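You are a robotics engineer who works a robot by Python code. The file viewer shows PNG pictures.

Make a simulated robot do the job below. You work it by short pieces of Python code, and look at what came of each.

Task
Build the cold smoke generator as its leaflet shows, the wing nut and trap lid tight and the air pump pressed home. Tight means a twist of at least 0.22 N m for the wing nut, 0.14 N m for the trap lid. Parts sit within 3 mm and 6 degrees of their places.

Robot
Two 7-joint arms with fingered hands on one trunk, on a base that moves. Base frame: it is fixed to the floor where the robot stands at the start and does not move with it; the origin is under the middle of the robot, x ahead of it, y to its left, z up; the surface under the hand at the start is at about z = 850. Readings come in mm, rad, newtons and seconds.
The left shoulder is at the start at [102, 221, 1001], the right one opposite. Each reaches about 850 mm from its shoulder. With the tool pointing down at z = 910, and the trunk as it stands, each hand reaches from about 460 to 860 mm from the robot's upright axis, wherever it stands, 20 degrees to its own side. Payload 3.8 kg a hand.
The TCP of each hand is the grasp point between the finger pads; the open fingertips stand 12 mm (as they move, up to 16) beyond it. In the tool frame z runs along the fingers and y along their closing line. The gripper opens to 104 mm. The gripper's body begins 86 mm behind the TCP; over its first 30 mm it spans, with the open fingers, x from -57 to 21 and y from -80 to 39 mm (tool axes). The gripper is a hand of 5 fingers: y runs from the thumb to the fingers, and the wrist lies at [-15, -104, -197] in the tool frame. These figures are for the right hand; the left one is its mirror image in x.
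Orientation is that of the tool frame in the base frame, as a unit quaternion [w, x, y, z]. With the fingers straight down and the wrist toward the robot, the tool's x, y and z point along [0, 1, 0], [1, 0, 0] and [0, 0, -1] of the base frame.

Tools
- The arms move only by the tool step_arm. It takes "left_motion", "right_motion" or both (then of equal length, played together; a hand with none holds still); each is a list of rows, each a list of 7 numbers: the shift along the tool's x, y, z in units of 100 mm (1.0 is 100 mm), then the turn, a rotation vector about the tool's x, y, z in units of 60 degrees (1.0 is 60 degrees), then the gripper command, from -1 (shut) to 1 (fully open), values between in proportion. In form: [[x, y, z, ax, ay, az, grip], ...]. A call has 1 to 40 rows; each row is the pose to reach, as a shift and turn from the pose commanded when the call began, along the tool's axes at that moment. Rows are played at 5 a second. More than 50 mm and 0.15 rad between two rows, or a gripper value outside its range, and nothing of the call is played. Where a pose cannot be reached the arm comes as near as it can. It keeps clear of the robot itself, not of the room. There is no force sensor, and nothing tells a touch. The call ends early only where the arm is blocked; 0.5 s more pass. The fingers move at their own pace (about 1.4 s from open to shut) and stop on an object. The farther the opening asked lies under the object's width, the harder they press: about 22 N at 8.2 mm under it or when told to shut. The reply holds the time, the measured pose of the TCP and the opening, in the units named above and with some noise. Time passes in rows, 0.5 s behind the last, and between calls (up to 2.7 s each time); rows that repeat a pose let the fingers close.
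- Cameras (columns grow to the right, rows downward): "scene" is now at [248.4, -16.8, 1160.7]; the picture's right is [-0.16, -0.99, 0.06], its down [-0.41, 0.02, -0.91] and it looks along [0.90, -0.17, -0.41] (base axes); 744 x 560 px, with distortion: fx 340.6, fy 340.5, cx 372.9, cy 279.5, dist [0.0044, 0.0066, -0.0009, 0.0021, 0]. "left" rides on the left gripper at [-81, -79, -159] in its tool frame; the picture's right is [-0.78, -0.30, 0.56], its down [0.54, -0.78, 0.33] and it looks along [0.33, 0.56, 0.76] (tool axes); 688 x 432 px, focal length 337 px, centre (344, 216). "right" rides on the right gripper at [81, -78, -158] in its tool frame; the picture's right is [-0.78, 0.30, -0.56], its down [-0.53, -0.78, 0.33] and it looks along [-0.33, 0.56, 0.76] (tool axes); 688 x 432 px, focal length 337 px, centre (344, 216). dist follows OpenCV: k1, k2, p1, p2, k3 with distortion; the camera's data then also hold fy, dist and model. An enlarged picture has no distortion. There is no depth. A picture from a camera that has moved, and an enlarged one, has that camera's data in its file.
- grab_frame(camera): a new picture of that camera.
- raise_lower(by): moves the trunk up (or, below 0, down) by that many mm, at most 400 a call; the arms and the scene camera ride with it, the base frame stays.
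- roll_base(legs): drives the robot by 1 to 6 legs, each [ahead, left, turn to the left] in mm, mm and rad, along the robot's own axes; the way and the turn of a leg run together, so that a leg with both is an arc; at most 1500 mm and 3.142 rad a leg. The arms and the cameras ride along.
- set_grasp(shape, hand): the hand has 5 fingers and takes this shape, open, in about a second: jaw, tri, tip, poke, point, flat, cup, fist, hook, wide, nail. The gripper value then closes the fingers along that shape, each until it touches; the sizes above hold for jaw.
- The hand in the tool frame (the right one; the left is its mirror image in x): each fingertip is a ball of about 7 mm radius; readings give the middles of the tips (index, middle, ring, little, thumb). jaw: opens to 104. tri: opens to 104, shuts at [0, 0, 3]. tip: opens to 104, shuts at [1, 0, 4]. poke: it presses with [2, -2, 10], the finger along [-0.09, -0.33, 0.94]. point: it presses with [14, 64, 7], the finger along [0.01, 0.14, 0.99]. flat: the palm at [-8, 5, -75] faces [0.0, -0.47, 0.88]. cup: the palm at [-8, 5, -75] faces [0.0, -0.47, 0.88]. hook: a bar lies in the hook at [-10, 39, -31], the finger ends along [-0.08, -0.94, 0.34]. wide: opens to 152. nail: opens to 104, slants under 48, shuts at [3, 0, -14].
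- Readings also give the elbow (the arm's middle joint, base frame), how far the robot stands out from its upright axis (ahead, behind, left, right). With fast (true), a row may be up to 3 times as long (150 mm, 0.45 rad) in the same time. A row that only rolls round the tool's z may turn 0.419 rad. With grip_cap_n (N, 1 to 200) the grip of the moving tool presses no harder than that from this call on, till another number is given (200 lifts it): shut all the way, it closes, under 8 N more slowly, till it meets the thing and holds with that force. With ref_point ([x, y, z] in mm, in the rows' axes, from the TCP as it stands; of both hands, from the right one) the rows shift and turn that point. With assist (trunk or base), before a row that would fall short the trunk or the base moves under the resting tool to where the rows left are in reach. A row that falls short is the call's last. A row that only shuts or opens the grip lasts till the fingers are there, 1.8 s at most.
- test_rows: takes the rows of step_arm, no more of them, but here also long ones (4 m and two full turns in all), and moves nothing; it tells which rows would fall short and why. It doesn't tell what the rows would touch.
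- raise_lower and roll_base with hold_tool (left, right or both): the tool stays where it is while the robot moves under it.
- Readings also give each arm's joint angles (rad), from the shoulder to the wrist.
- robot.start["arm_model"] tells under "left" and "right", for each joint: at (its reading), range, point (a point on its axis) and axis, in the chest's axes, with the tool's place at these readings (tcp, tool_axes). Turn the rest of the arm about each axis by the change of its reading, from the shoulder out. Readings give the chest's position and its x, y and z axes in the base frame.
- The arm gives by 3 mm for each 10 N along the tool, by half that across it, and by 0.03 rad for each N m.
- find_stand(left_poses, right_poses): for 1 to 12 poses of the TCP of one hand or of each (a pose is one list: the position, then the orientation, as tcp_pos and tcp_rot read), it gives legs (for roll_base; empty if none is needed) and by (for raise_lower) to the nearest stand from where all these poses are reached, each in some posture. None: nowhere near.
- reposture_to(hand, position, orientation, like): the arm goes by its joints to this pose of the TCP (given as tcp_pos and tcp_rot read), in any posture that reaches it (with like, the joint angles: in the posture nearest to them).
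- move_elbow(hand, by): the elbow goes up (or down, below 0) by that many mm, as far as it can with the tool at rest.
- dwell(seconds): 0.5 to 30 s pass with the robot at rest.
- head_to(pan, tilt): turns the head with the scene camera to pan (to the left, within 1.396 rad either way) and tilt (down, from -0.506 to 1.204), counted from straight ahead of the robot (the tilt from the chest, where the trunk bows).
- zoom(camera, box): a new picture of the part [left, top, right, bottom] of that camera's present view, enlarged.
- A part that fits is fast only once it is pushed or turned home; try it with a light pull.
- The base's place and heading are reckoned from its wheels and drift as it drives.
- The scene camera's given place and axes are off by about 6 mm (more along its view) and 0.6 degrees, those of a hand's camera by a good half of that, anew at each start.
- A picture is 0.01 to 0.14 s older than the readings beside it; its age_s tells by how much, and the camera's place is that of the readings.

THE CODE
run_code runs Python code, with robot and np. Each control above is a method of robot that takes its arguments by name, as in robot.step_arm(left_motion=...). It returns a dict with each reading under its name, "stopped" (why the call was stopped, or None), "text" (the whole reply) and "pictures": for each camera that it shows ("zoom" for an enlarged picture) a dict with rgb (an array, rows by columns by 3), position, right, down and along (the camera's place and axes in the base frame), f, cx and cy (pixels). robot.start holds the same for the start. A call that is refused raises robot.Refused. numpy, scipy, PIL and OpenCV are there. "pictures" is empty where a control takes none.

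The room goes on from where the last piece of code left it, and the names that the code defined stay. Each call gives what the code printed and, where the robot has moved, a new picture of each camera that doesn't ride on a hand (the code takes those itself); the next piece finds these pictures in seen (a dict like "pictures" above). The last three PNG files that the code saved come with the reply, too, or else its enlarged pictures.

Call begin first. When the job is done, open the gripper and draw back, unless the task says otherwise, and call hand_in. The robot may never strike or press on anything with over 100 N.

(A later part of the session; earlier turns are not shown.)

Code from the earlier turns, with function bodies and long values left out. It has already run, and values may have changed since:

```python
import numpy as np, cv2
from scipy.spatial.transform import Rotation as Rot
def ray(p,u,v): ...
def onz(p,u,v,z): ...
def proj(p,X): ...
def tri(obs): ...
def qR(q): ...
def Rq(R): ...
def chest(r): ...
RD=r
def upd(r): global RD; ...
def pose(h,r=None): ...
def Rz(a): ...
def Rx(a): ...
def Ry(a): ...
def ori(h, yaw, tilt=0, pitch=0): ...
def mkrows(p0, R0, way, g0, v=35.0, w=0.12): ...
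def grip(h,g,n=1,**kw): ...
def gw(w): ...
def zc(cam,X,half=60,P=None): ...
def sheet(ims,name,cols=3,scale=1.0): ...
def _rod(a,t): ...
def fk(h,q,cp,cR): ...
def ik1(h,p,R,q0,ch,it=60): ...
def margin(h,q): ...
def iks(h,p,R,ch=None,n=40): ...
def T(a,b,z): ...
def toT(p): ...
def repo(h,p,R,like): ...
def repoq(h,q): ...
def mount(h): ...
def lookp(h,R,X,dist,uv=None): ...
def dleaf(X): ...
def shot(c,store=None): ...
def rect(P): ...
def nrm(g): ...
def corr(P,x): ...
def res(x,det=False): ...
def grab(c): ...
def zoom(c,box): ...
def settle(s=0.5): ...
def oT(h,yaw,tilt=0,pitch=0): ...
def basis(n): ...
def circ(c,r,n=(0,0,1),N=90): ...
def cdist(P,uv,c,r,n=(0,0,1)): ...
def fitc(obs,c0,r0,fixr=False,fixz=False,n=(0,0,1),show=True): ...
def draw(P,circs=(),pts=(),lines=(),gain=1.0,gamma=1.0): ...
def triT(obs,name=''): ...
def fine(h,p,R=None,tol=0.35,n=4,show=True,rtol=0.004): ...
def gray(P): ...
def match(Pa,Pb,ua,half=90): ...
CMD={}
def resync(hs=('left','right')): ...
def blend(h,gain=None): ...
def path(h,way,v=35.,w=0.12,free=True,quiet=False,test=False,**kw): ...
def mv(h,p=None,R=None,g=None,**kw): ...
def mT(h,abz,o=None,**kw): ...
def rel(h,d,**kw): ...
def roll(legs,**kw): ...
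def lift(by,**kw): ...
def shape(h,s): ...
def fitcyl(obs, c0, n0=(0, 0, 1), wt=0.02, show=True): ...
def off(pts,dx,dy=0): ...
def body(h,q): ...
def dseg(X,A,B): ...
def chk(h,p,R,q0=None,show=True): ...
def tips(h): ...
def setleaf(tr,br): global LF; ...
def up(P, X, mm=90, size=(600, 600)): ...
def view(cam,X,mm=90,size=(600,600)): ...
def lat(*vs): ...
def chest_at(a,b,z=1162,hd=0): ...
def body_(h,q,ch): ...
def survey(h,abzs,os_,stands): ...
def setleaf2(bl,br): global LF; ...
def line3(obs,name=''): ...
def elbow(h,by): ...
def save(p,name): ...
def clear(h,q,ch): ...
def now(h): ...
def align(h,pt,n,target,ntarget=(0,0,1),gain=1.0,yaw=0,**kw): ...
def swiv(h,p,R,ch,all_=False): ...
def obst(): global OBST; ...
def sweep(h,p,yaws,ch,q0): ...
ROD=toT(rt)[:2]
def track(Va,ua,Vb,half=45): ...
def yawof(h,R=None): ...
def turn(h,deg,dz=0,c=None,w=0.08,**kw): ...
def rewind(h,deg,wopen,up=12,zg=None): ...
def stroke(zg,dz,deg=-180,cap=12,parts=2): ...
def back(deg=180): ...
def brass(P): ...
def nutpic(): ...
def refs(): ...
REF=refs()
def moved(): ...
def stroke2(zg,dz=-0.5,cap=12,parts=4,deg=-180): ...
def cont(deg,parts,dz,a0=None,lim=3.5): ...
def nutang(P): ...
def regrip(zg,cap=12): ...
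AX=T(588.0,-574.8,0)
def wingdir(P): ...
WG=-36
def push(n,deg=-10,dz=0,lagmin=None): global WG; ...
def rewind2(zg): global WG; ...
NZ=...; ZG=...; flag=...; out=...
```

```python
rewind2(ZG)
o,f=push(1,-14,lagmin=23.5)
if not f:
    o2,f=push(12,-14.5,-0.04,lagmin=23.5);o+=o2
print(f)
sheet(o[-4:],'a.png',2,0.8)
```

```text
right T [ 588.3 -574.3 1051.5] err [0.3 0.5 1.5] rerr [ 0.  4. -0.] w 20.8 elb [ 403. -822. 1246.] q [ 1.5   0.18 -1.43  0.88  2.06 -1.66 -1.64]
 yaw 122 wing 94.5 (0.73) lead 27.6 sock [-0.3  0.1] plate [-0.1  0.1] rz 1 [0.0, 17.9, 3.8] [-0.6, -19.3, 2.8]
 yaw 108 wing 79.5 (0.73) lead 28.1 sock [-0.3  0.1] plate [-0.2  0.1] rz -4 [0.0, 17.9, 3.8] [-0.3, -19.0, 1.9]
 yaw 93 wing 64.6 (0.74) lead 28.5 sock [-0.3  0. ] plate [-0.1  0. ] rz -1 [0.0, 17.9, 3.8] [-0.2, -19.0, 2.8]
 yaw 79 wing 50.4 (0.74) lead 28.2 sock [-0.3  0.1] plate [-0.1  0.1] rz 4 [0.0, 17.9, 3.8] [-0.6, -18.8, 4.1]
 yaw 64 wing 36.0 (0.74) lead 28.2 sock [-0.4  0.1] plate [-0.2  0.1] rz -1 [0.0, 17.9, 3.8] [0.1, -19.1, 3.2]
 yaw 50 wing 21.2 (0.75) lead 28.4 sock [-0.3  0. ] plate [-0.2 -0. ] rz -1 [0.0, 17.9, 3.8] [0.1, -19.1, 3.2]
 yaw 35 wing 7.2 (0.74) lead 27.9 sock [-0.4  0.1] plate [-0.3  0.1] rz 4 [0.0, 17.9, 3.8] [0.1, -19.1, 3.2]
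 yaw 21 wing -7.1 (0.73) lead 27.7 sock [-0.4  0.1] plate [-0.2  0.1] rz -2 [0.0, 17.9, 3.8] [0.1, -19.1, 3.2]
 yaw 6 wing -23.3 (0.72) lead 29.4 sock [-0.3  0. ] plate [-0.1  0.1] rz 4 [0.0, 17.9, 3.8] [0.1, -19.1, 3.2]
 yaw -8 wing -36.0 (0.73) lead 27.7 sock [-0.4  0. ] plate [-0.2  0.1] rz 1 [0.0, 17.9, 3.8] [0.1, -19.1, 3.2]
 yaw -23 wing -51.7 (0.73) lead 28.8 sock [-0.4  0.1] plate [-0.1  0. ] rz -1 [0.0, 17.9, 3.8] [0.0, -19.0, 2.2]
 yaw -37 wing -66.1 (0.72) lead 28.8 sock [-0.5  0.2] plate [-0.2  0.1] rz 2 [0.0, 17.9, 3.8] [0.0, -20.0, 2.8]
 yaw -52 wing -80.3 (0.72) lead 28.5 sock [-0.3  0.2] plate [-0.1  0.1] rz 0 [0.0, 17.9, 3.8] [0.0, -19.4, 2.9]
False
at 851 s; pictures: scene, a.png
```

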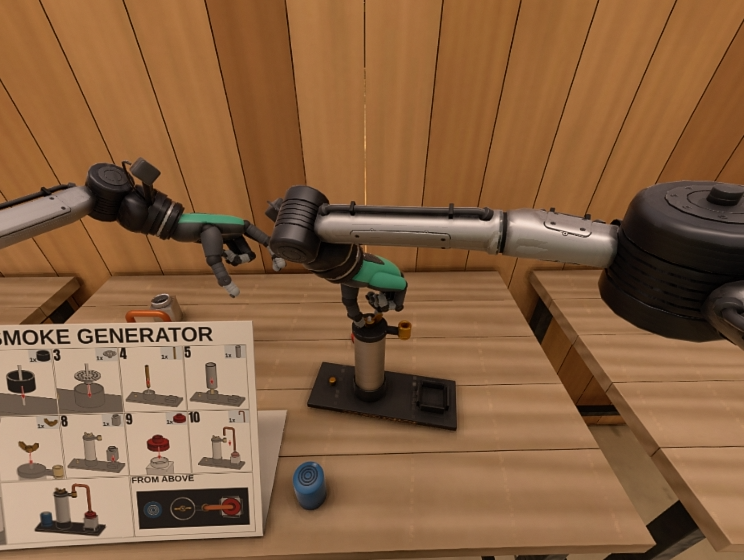

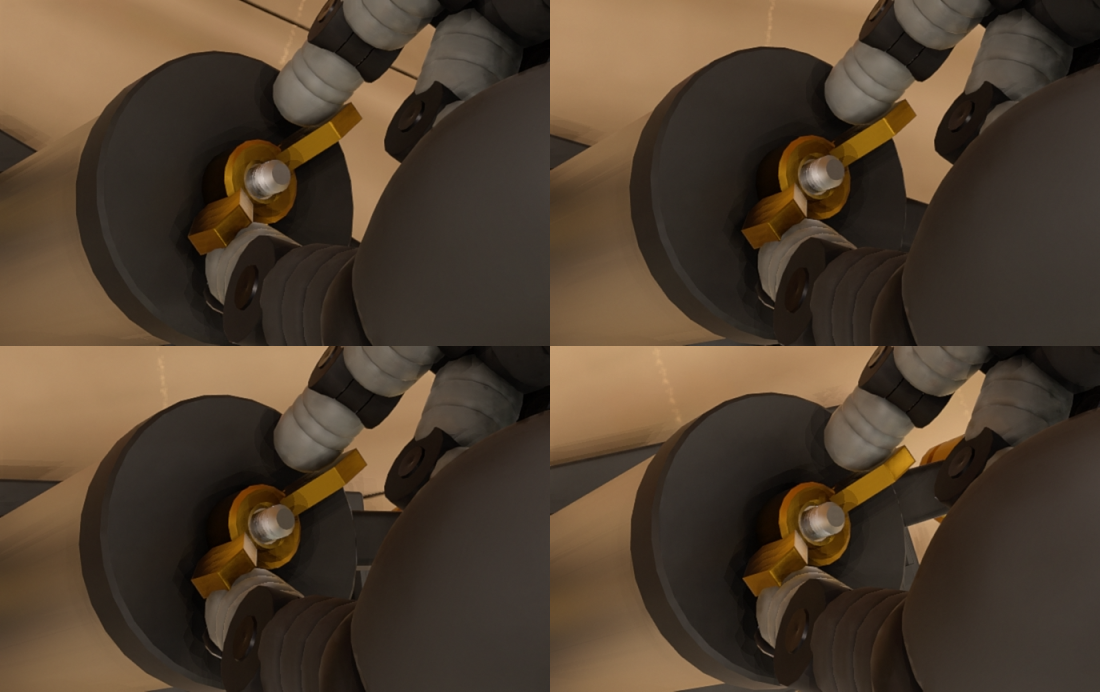

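```python
NZ-=0.5;ZG-=0.4
rewind2(ZG)
o,f=push(1,-14,lagmin=23.5)
if not f:
    o2,f=push(12,-14.5,-0.04,lagmin=23.5);o+=o2
print(f)
L=view('left',AX+T(0,0,1035),70,500)
sheet(o[-3:]+[L],'a.png',2,0.8)
```

```text
right T [ 587.9 -573.9 1052. ] err [-0.1  0.8  2.4] rerr [ 7.  4. -0.] w 22.3 elb [ 402. -824. 1246.] q [ 1.5   0.17 -1.43  0.88  2.06 -1.65 -1.65]
 yaw 122 wing 96.0 (0.72) lead 26.1 sock [-0.5  0.2] plate [-0.2  0.1] rz -4 [0.0, 17.9, 3.8] [-0.9, -20.0, 2.3]
 yaw 108 wing 79.9 (0.71) lead 27.8 sock [-0.5  0.5] plate [-0.1  0.2] rz 4 [0.0, 17.9, 3.8] [-0.5, -19.6, 3.3]
 yaw 93 wing 66.3 (0.72) lead 26.8 sock [-0.5  0.5] plate [-0.2  0.2] rz 5 [0.0, 17.9, 3.8] [-0.5, -19.6, 3.3]
 yaw 79 wing 52.0 (0.73) lead 26.7 sock [-0.5  0.6] plate [-0.2  0. ] rz -0 [0.0, 17.9, 3.8] [-0.5, -19.6, 3.3]
 yaw 64 wing 37.5 (0.73) lead 26.6 sock [-0.5  0.8] plate [-0.1  0.1] rz 3 [0.0, 17.9, 3.8] [-0.5, -19.6, 3.3]
 yaw 50 wing 23.4 (0.73) lead 26.2 sock [-0.5  0.9] plate [-0.2  0.1] rz 4 [0.0, 17.9, 3.8] [-0.5, -19.6, 3.3]
 yaw 35 wing 9.0 (0.72) lead 26.1 sock [-0.4  1.1] plate [-0.1  0.1] rz 2 [0.0, 17.9, 3.8] [-0.5, -19.6, 3.3]
 yaw 21 wing -5.5 (0.72) lead 26.1 sock [-0.6  1.3] plate [-0.3  0.1] rz 2 [0.0, 17.9, 3.8] [-0.5, -19.6, 3.3]
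 yaw 6 wing -19.6 (0.71) lead 25.7 sock [-0.6  1.5] plate [-0.2  0. ] rz 8 [0.0, 17.9, 3.8] [-0.8, -18.9, 3.6]
True
Traceback (most recent call last):
  File "code146", line 7, in <module>
    L=view('left',AX+T(0,0,1035),70,500)
  File "code57", line 15, in view
    return up(zc(cam,X,half,P),X,mm,size)
  File "code57", line 5, in up
    r=np.cross(a,[0,0,1.]);r/=np.linalg.norm(r);dn=np.cross(a,r);W,H=size;f=H*d/mm
                                                                 ^^^
TypeError: cannot unpack non-iterable int object
at 872 s; pictures: scene, 1595_zoom.png, 1597_zoom.png, 1599_zoom.png
```

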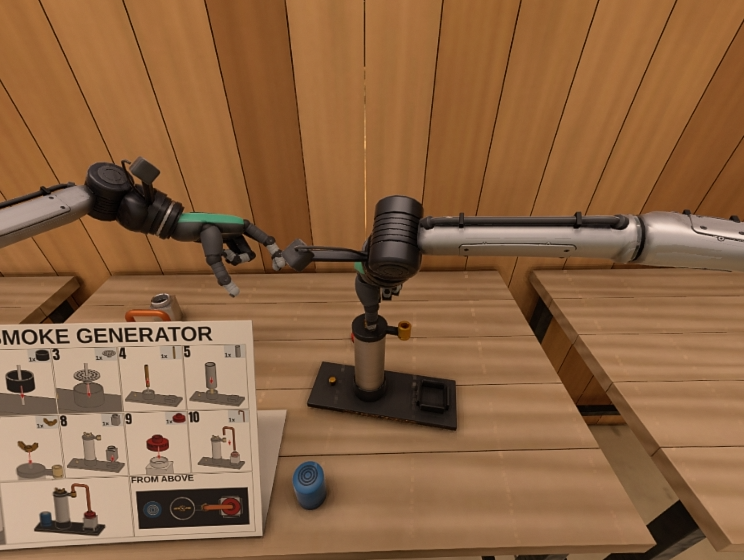

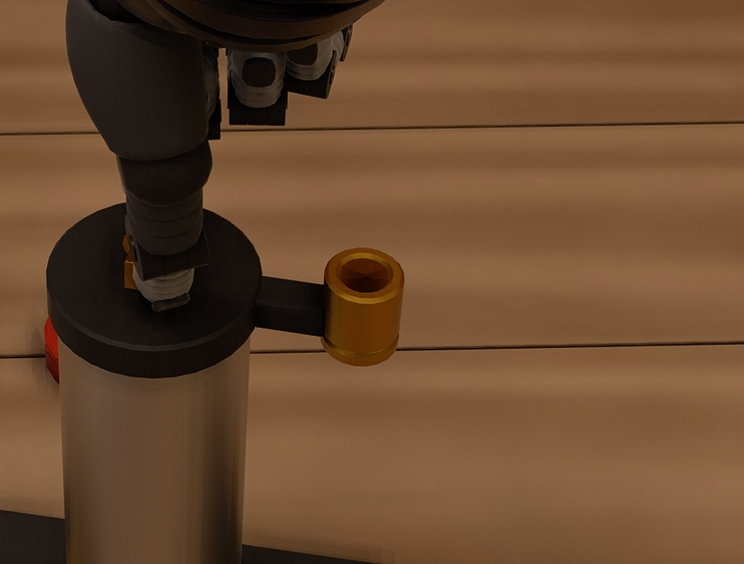

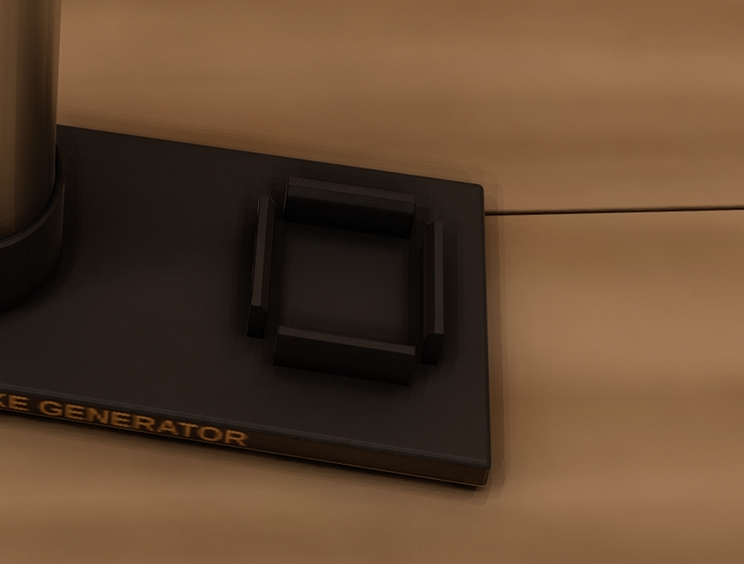

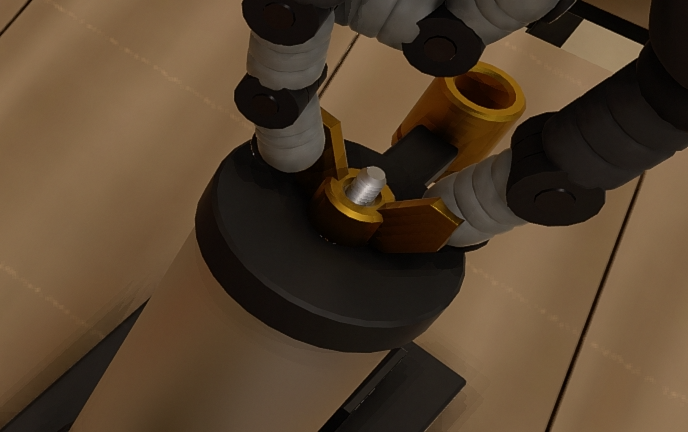

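```python
print(toT(CMD['right'][0]),toT(pose('right')[0]),yawof('right'),WG)
L=view('left',AX+T(0,0,1036),50,(800,600))
S=view('scene',AX+T(0,0,1036),70,(800,600))
R_=nutpic()
sheet([draw(L,gamma=0.6),draw(S,gamma=0.6),draw(R_,gamma=0.6)],'a.png',2,1.0)
```

```text
[ 587.964 -574.794 1049.28 ] [ 588.266 -575.023 1053.2  ] 6.11677841106098 -19.554914752959476
at 872 s; pictures: a.png
```

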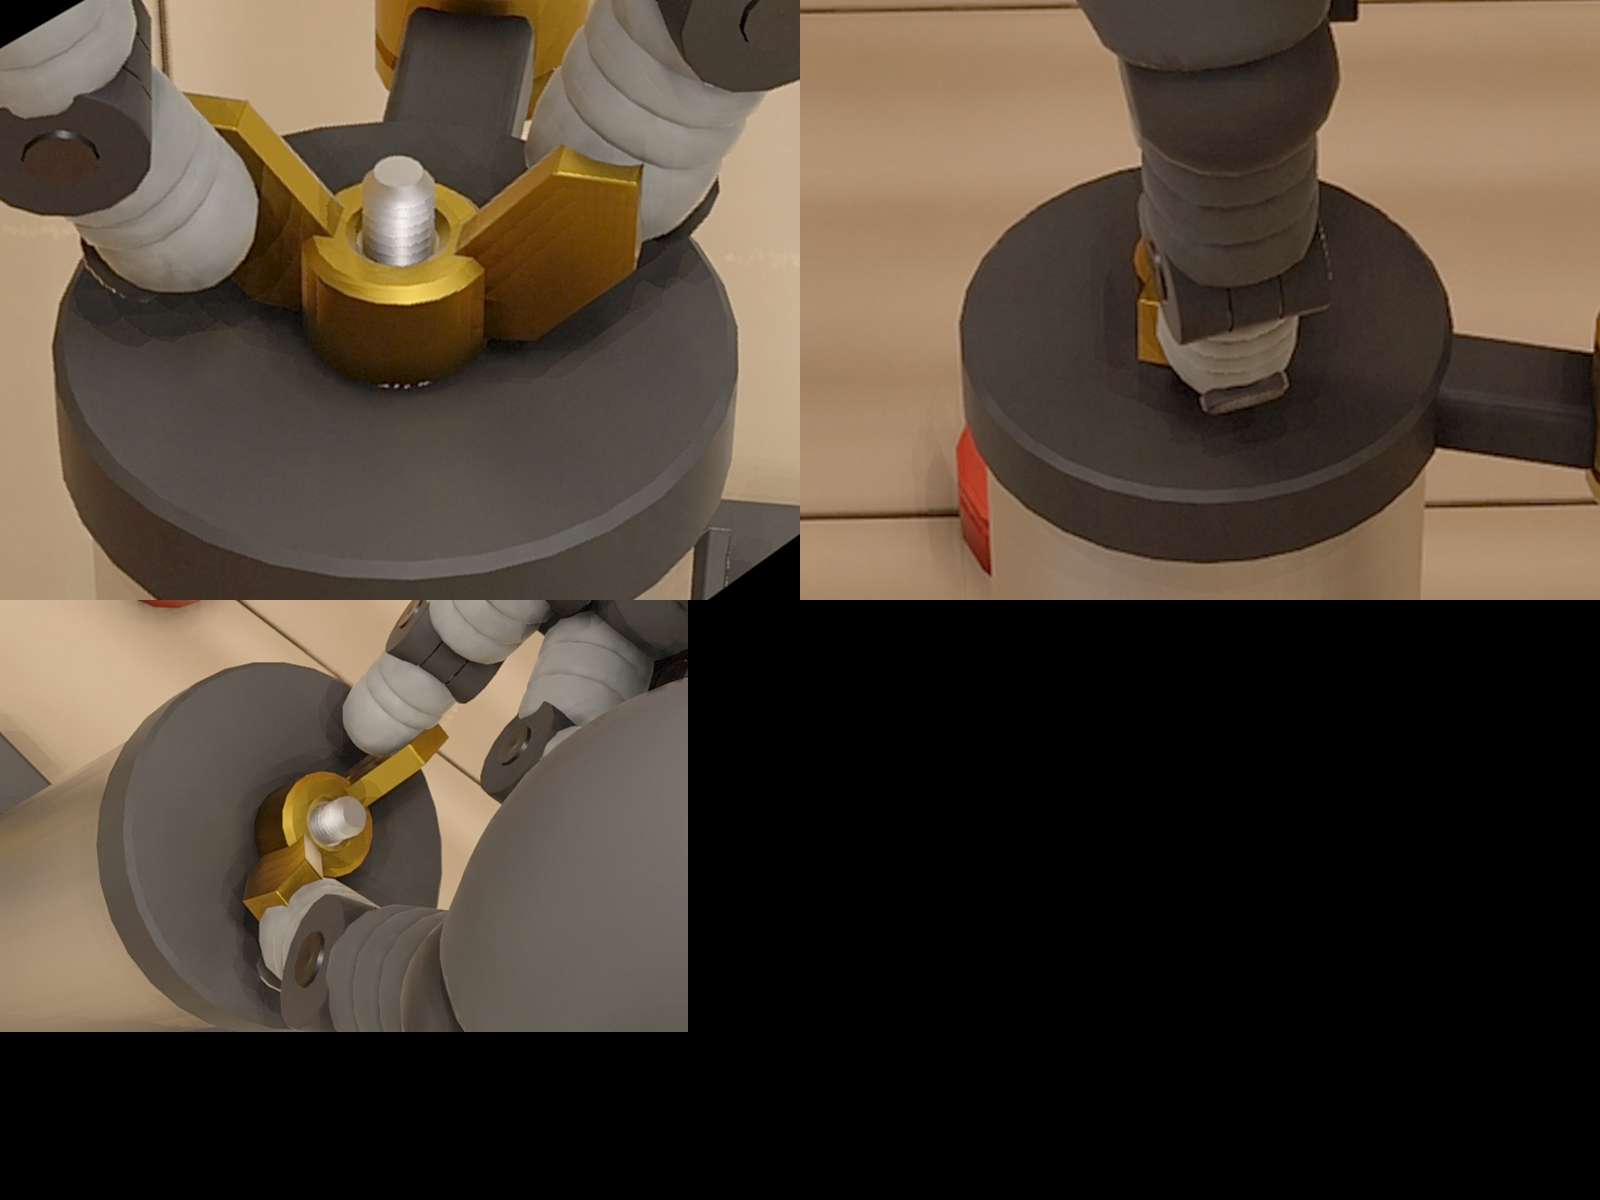

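```python
def avgz(h,n=4):
    zs=[]
    for i in range(n):
        grab(h) ; zs.append(toT(pose(h)[0]))
    return np.mean(zs,0),np.std(zs,0)
print(avgz('right'))
L0=view('left',AX+T(0,0,1036),50,(800,600))
rel('right',(0,0,3),v=2,free=False)
print(avgz('right'))
L1=view('left',AX+T(0,0,1036),50,(800,600))
print(moved(),RD['right_fingertips'])
sheet([draw(L0,gamma=0.6),draw(L1,gamma=0.6)],'a.png',2,1.0)
```

```text
(array([ 588.266, -575.023, 1053.2  ]), array([0., 0., 0.]))
right T [ 588.4 -576.2 1053.7] err [ 0.4 -1.4  1.4] rerr [3. 2. 4.] w 20.9 elb [ 383. -914. 1286.] q [ 1.68  0.48 -1.71  1.84  0.98 -1.27  1.37]
(array([ 588.398, -576.224, 1053.7  ]), array([0., 0., 0.]))
(array([-0.6,  1.6]), array([-0.2,  0. ])) [[0.0, 17.9, 3.8], [-7.3, -4.2, -46.5], [-25.2, -6.8, -55.6], [-37.2, -7.6, -61.1], [0.4, -19.7, 3.0]]
at 873 s; pictures: scene, a.png
```

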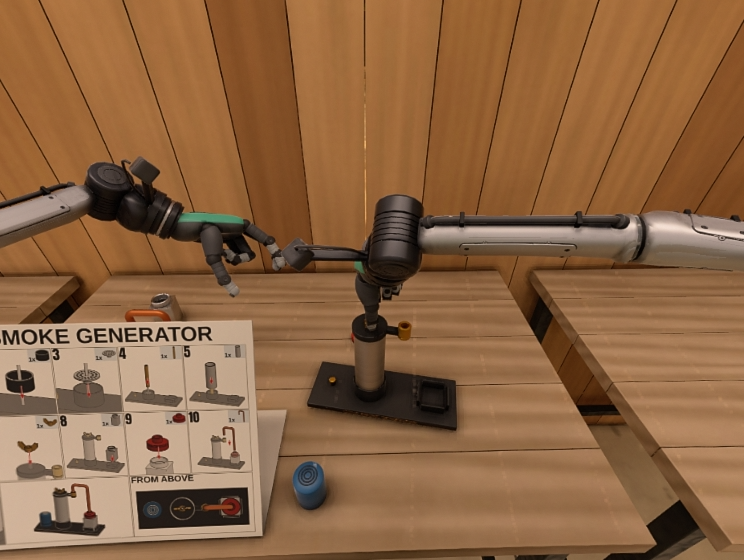

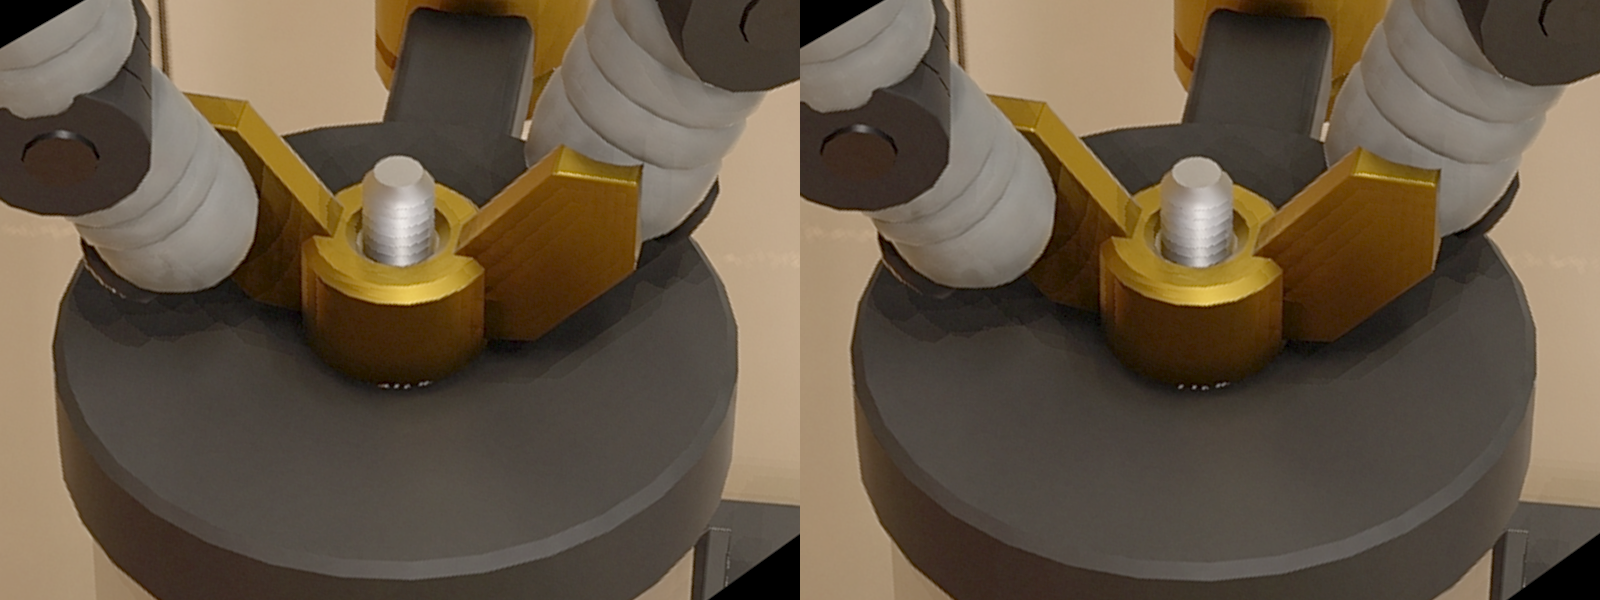

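```python
turn('right',7,quiet=True)
print(toT(pose('right')[0]),toT(CMD['right'][0]))
S1=view('scene',T(570,-640,865),170,(1100,700))
L1=view('left',T(580,-615,1040),60,(700,700))
S2=view('scene',T(582,-605,1036),70,(1000,600))
save(draw(S1,gamma=0.5),'a.png');save(draw(L1,gamma=0.6),'b.png');save(draw(S2,gamma=0.6),'c.png')
```

```text
[ 587.764 -575.911 1053.6  ] [ 587.964 -574.794 1052.28 ]
at 874 s; pictures: scene, a.png, b.png, c.png
```

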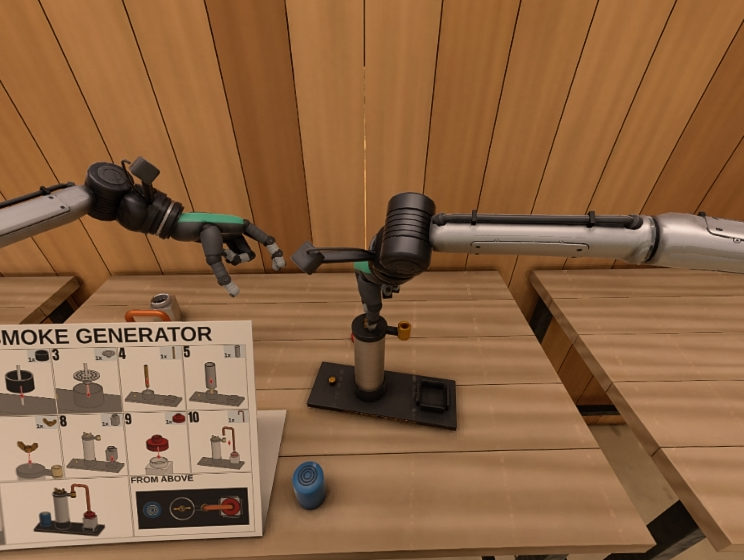

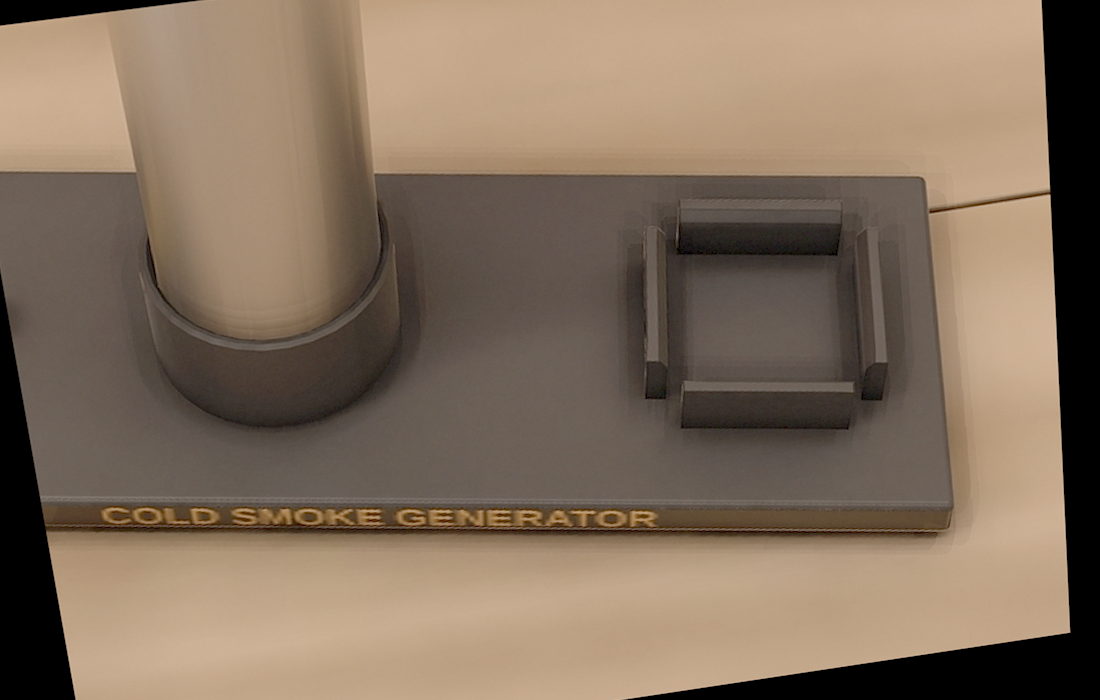

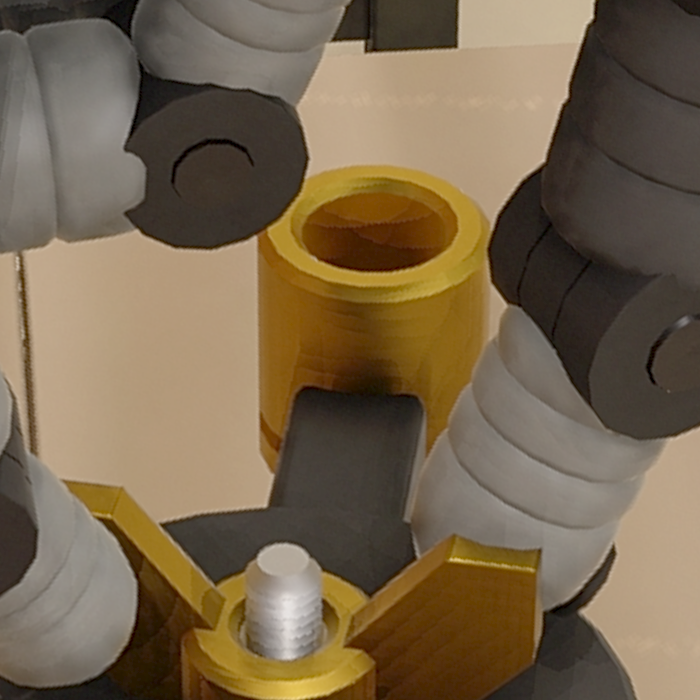

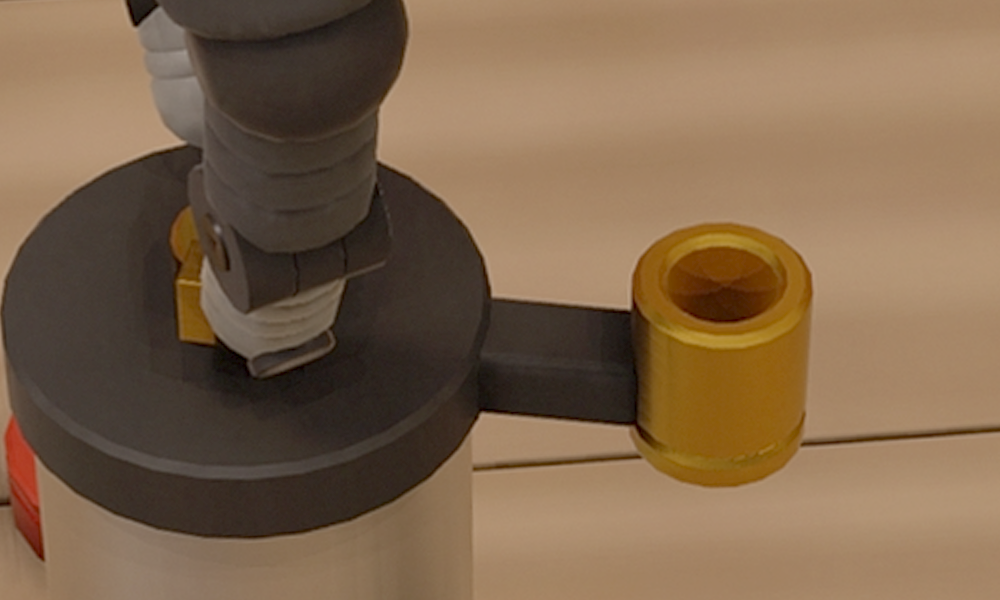

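```python
def ang(p,q):
    d=toT(q)-toT(p);return np.degrees(np.arctan2(d[1],d[0])),np.linalg.norm(d[:2])
print('front',ang(onz(S1,45,497,862),onz(S1,945,503,862)),'back',ang(onz(S1,0,172,862),onz(S1,920,177,862)))
for nm,uv in dict(bl=(680,253),br=(838,254),fl=(682,427),fr=(848,428),lfo=(646,398),lfi=(665,398),rfi=(862,400),rfo=(881,400),pc1=(925,178),pc2=(953,503)).items():
    print(nm,toT(onz(S1,*uv,862)).round(1))
cupc,_=fitc([(S1,[(160,365),(200,407),(240,423),(280,427),(330,417),(375,388),(398,350)])],T(588,-575,862),30,fixz=True)
# socket + rod in left
rt=onz(L1,283,560,1049.5);sk=onz(L1,374,226,1043);print('left: rod',toT(rt),'sock',toT(sk),ang(rt,sk))
skS=onz(S2,724,278,1043);capS,_=fitc([(S2,[(10,290),(60,200),(130,160),(400,180),(460,235),(483,300),(440,400),(350,450),(230,466),(120,445),(40,392)])],T(588,-575,1032.3),28,fixz=True);print('scene sock',toT(skS),ang(capS,skS))
```

```text
front (np.float64(-100.0316444185321), np.float64(211.76884051487443)) back (np.float64(-99.98014476187298), np.float64(235.09556566072092))
bl [ 595.9 -677.4  862. ]
br [ 589.  -716.3  862. ]
fl [ 544.6 -667.8  862. ]
fr [ 537.7 -706.9  862. ]
lfo [ 554.3 -660.8  862. ]
lfi [ 553.5 -665.4  862. ]
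rfi [ 545.  -712.1  862. ]
rfo [ 544.3 -716.6  862. ]
pc1 [ 608.9 -743.7  862. ]
pc2 [ 513.  -726.5  862. ]
circle T [ 591.31 -576.08  862.  ] dia 61.72 rms 0.19
left: rod [ 588.213 -574.99  1049.5  ] sock [ 576.801 -629.218 1043.   ] (np.float64(-101.8846992619338), np.float64(55.416238147719945))
circle T [ 588.4  -575.32 1032.3 ] dia 55.91 rms 0.36
scene sock [ 576.508 -630.44  1043.   ] (np.float64(-102.17400528746464), np.float64(56.390404509733045))
at 874 s; pictures: none, as the robot has not moved
```

```python
def give(h,n=8):
    E=[];Pp=[];W=[]
    for i in range(n):
        settle(0.5);p1,R1_=pose(h);E.append(toT(Rot.from_matrix(R1_@CMD[h][1].T).as_rotvec())*1000);Pp.append(toT(p1-CMD[h][0]));W.append(RD[h+'_opening'] if h+'_opening' in RD else np.nan)
    E=np.array(E);Pp=np.array(Pp)
    print('   give rot',E.mean(0).round(1),'+-',(E.std(0)/np.sqrt(n)).round(1),'pos',Pp.mean(0).round(1),'w',np.round(np.mean(W),1))
    return E.mean(0)
print([k for k in RD.keys()])
mv('right',np.r_[CMD['right'][0][:2],1047.5],v=3,free=False)
give('right',10)
o,f=push(1,-9)
give('right',10)
L=view('left',AX+T(0,0,1036),50,(800,600))
sheet([draw(L,gamma=0.6),draw(o[-1],gamma=0.6)],'a.png',2,1.0)
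```

```text
['stopped', 'text', 'clock', 'left_tcp_pos', 'left_tcp_rot', 'left_gripper_width', 'left_shape', 'left_fingertips', 'left_joint angles', 'left_elbow', 'right_tcp_pos', 'right_tcp_rot', 'right_gripper_width', 'right_shape', 'right_fingertips', 'right_joint angles', 'right_elbow', "right joints allow a turn about the tool's z of", 'trunk travel left (down, up)', 'robot x, y, heading', 'stands out', 'chest position', 'chest axes', 'head pan, tilt', 'pictures']
right T [ 588.  -574.3 1053.9] err [0.  0.5 6.4] rerr [ 3. -3.  1.] w 22.3 elb [ 378. -924. 1287.] q [ 1.68  0.52 -1.7   1.84  0.99 -1.2   1.24]
   give rot [ 0.5  1.6 -1.2] +- [0.3 0.6 0.3] pos [ 0.4 -0.1  3.6] w nan
 yaw 4 wing -17.7 (0.73) lead 21.8 sock [-0.7  2.1] plate [-0.3  0.1] rz 3 [0.0, 19.1, 2.9] [-2.2, -19.5, 3.6]
   give rot [2.7 1.9 6.8] +- [0.2 0.2 0.5] pos [ 0.8 -1.2  3.1] w nan
at 886 s; pictures: scene, a.png
```

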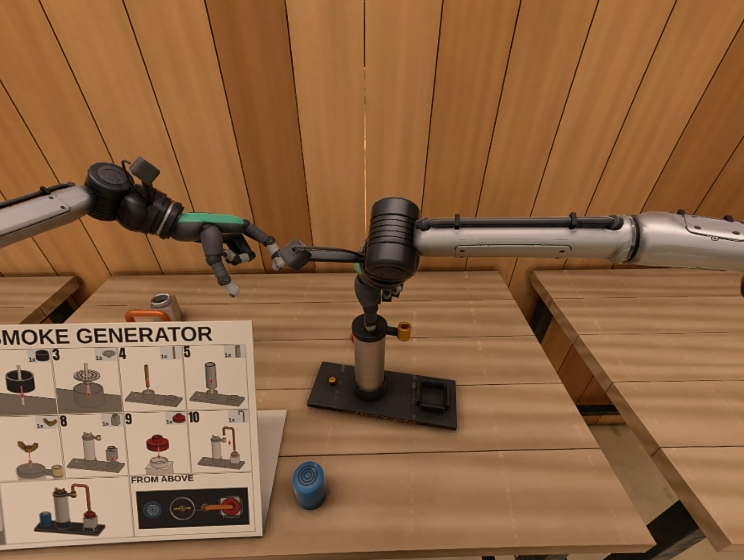

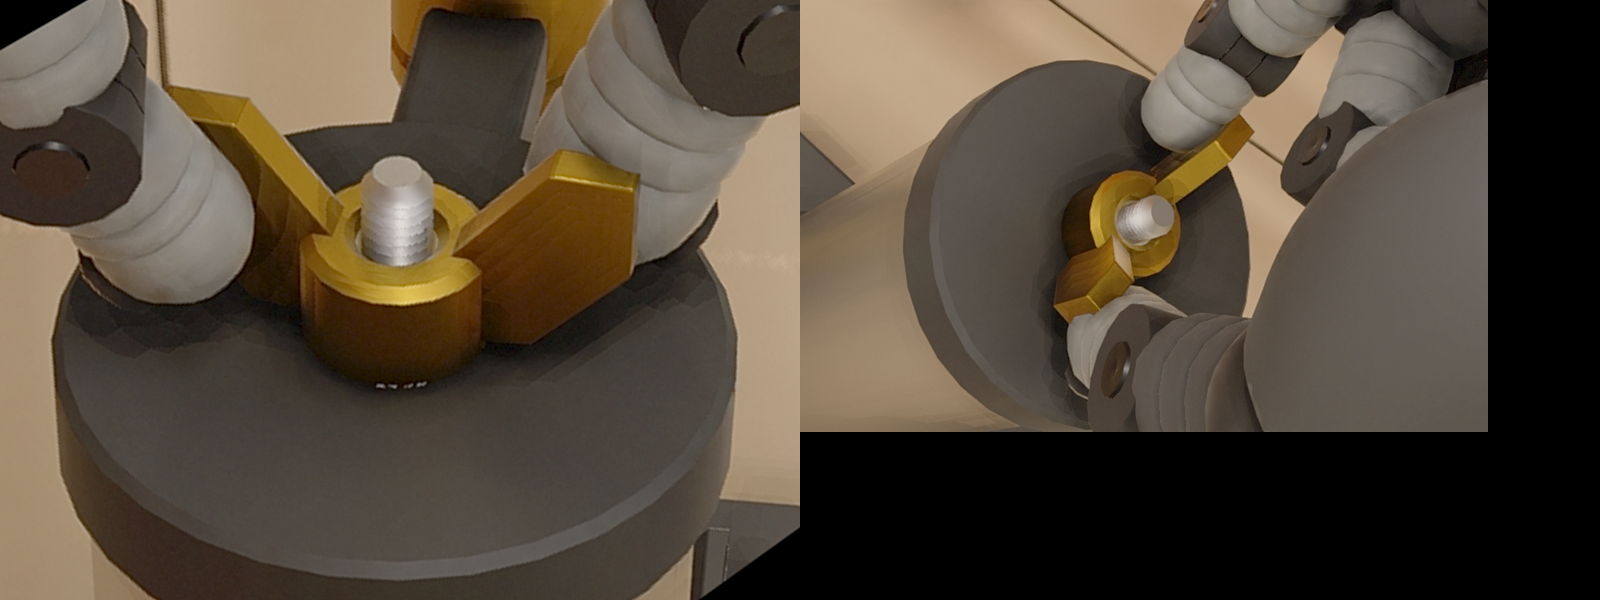

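```python
mv('right',np.r_[CMD['right'][0][:2],1056.],v=4,free=False)
print(moved())
turn('right',55,quiet=True)
give('right',6)
ims=[]
for z in (1053,1051,1049,1047.5):
    mv('right',np.r_[CMD['right'][0][:2],z],v=3,free=False,quiet=True)
    print(z,RD['right_fingertips'][0],RD['right_fingertips'][4]);give('right',6)
    ims.append(draw(view('left',AX+T(0,0,1036),50,(800,600)),gamma=0.6))
mv('right',np.r_[CMD['right'][0][:2],1056.],v=4,free=False)
print(moved())
sheet(ims,'a.png',2,0.9)
```

```text
right T [ 588.4 -575.8 1057.5] err [ 0.5 -1.   1.5] rerr [3. 2. 7.] w 22.2 elb [ 383. -913. 1289.] q [ 1.69  0.48 -1.71  1.84  0.98 -1.3   1.4 ]
(array([-0.8,  2.8]), array([-0.3,  0.1]))
   give rot [ 3.2 -2.9 -2.4] +- [0. 0. 0.] pos [0.3 0.8 3. ] w nan
1053 [0.5, 18.7, 4.2] [0.9, -18.6, 2.1]
   give rot [ 3.2 -2.9 -2.4] +- [0. 0. 0.] pos [-0.6  1.   2.5] w nan
1051 [0.5, 18.7, 4.2] [0.9, -18.6, 2.1]
   give rot [ 3.2 -2.9 -2.4] +- [0. 0. 0.] pos [ 0.2 -0.2  3. ] w nan
1049 [0.5, 18.7, 4.2] [0.9, -18.6, 2.1]
   give rot [ 3.2 -2.9 -2.4] +- [0. 0. 0.] pos [0.3 0.1 3. ] w nan
1047.5 [0.5, 18.7, 4.2] [0.9, -18.6, 2.1]
   give rot [ 3.2 -2.9 -2.4] +- [0. 0. 0.] pos [ 0.  -0.4  0.9] w nan
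right T [ 588.8 -575.6 1059.3] err [ 0.8 -0.8  3.3] rerr [ 4. -6. -2.] w 23.7 elb [ 367. -950. 1271.] q [ 1.64  0.62 -1.64  1.71  1.54 -0.87  0.07]
(array([-0.8,  2.9]), array([-0.2,  0. ]))
at 908 s; pictures: scene, a.png
```

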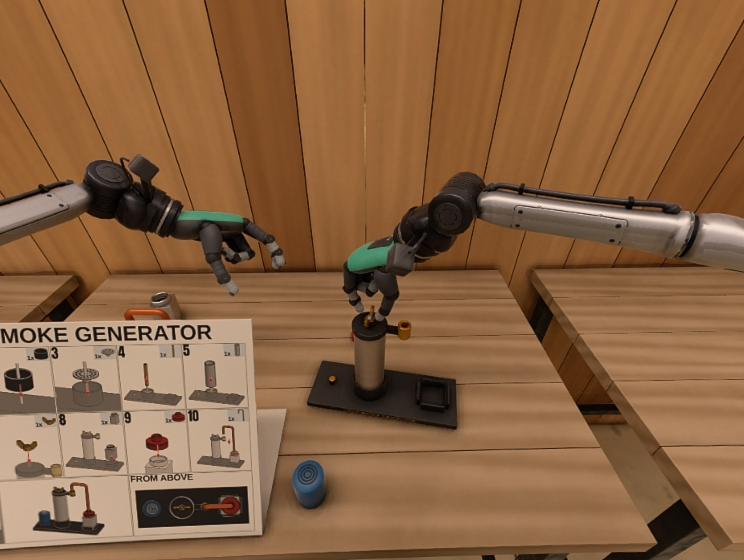

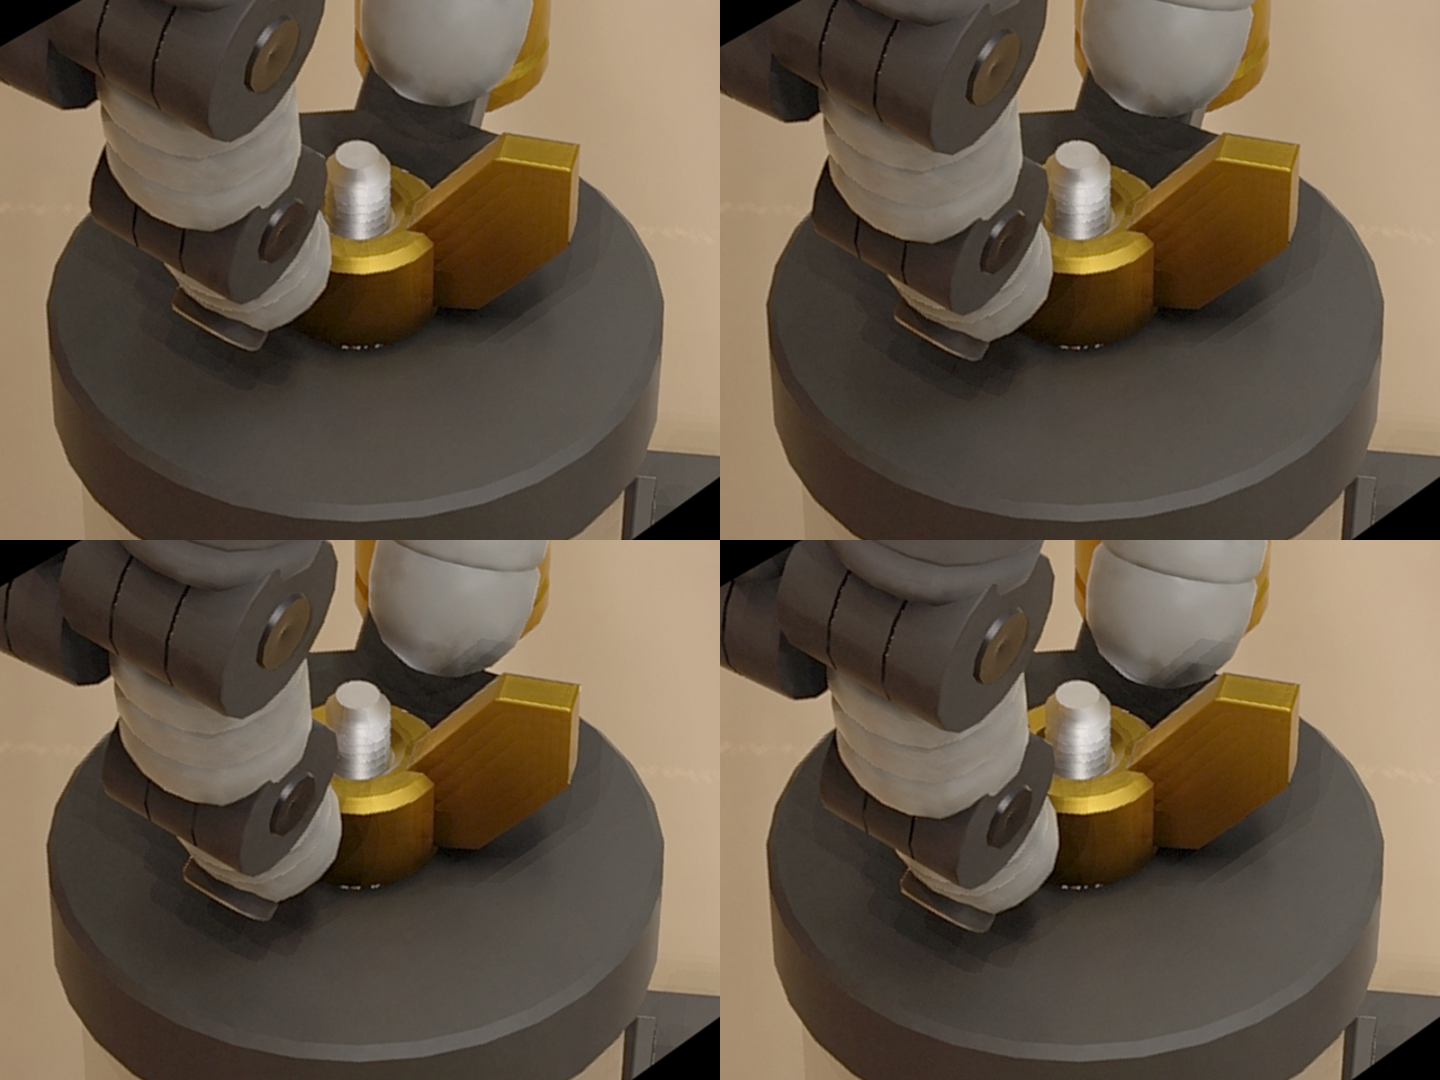

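```python
def sockdir():
    P=view('left',T(580,-615,1040),60,(700,700))
    r=cv2.GaussianBlur(P['rgb'].astype(np.float32),(0,0),1.0)
    return P
rel('right',(0,0,45),v=10,free=False,quiet=True)
shape('right','tri')
grip('right',gw(78))
turn('right',-14-yawof('right'),quiet=True)
print(RD['right_fingertips'])
Lf=view('left',AX+T(0,0,1036),50,(800,600))
L1b=view('left',T(580,-615,1040),60,(700,700))
c=AX+T(0,0,0)
mv('right',np.r_[c[:2],1060.],v=10,free=False)
A=view('left',AX+T(0,0,1040),110,(900,600));B=view('scene',AX+T(0,0,1040),110,(700,600))
sheet([draw(Lf,gamma=0.6),draw(L1b,gamma=0.6),draw(A,gamma=0.6),draw(B,gamma=0.6)],'a.png',2,0.9)
```

```text
right w 75.2 [[9.2, 46.4, 3.6], [-8.4, 44.7, 4.4], [-25.2, -6.8, -55.6], [-36.4, -8.0, -62.9], [0.0, -40.9, 4.1]] [737.6, -363.0, 1103.2]
[[9.2, 46.4, 3.6], [-9.1, 45.3, 3.5], [-24.9, -7.7, -55.4], [-36.6, -7.9, -62.3], [-0.3, -46.1, 3.4]]
right T [ 587.9 -573.6 1062.1] err [-0.1  1.2  2.1] rerr [ 2. -1. -2.] w 79.0 elb [ 393. -878. 1311.] q [ 1.78  0.35 -1.77  1.77  1.06 -1.47  1.72]
at 917 s; pictures: scene, a.png
```

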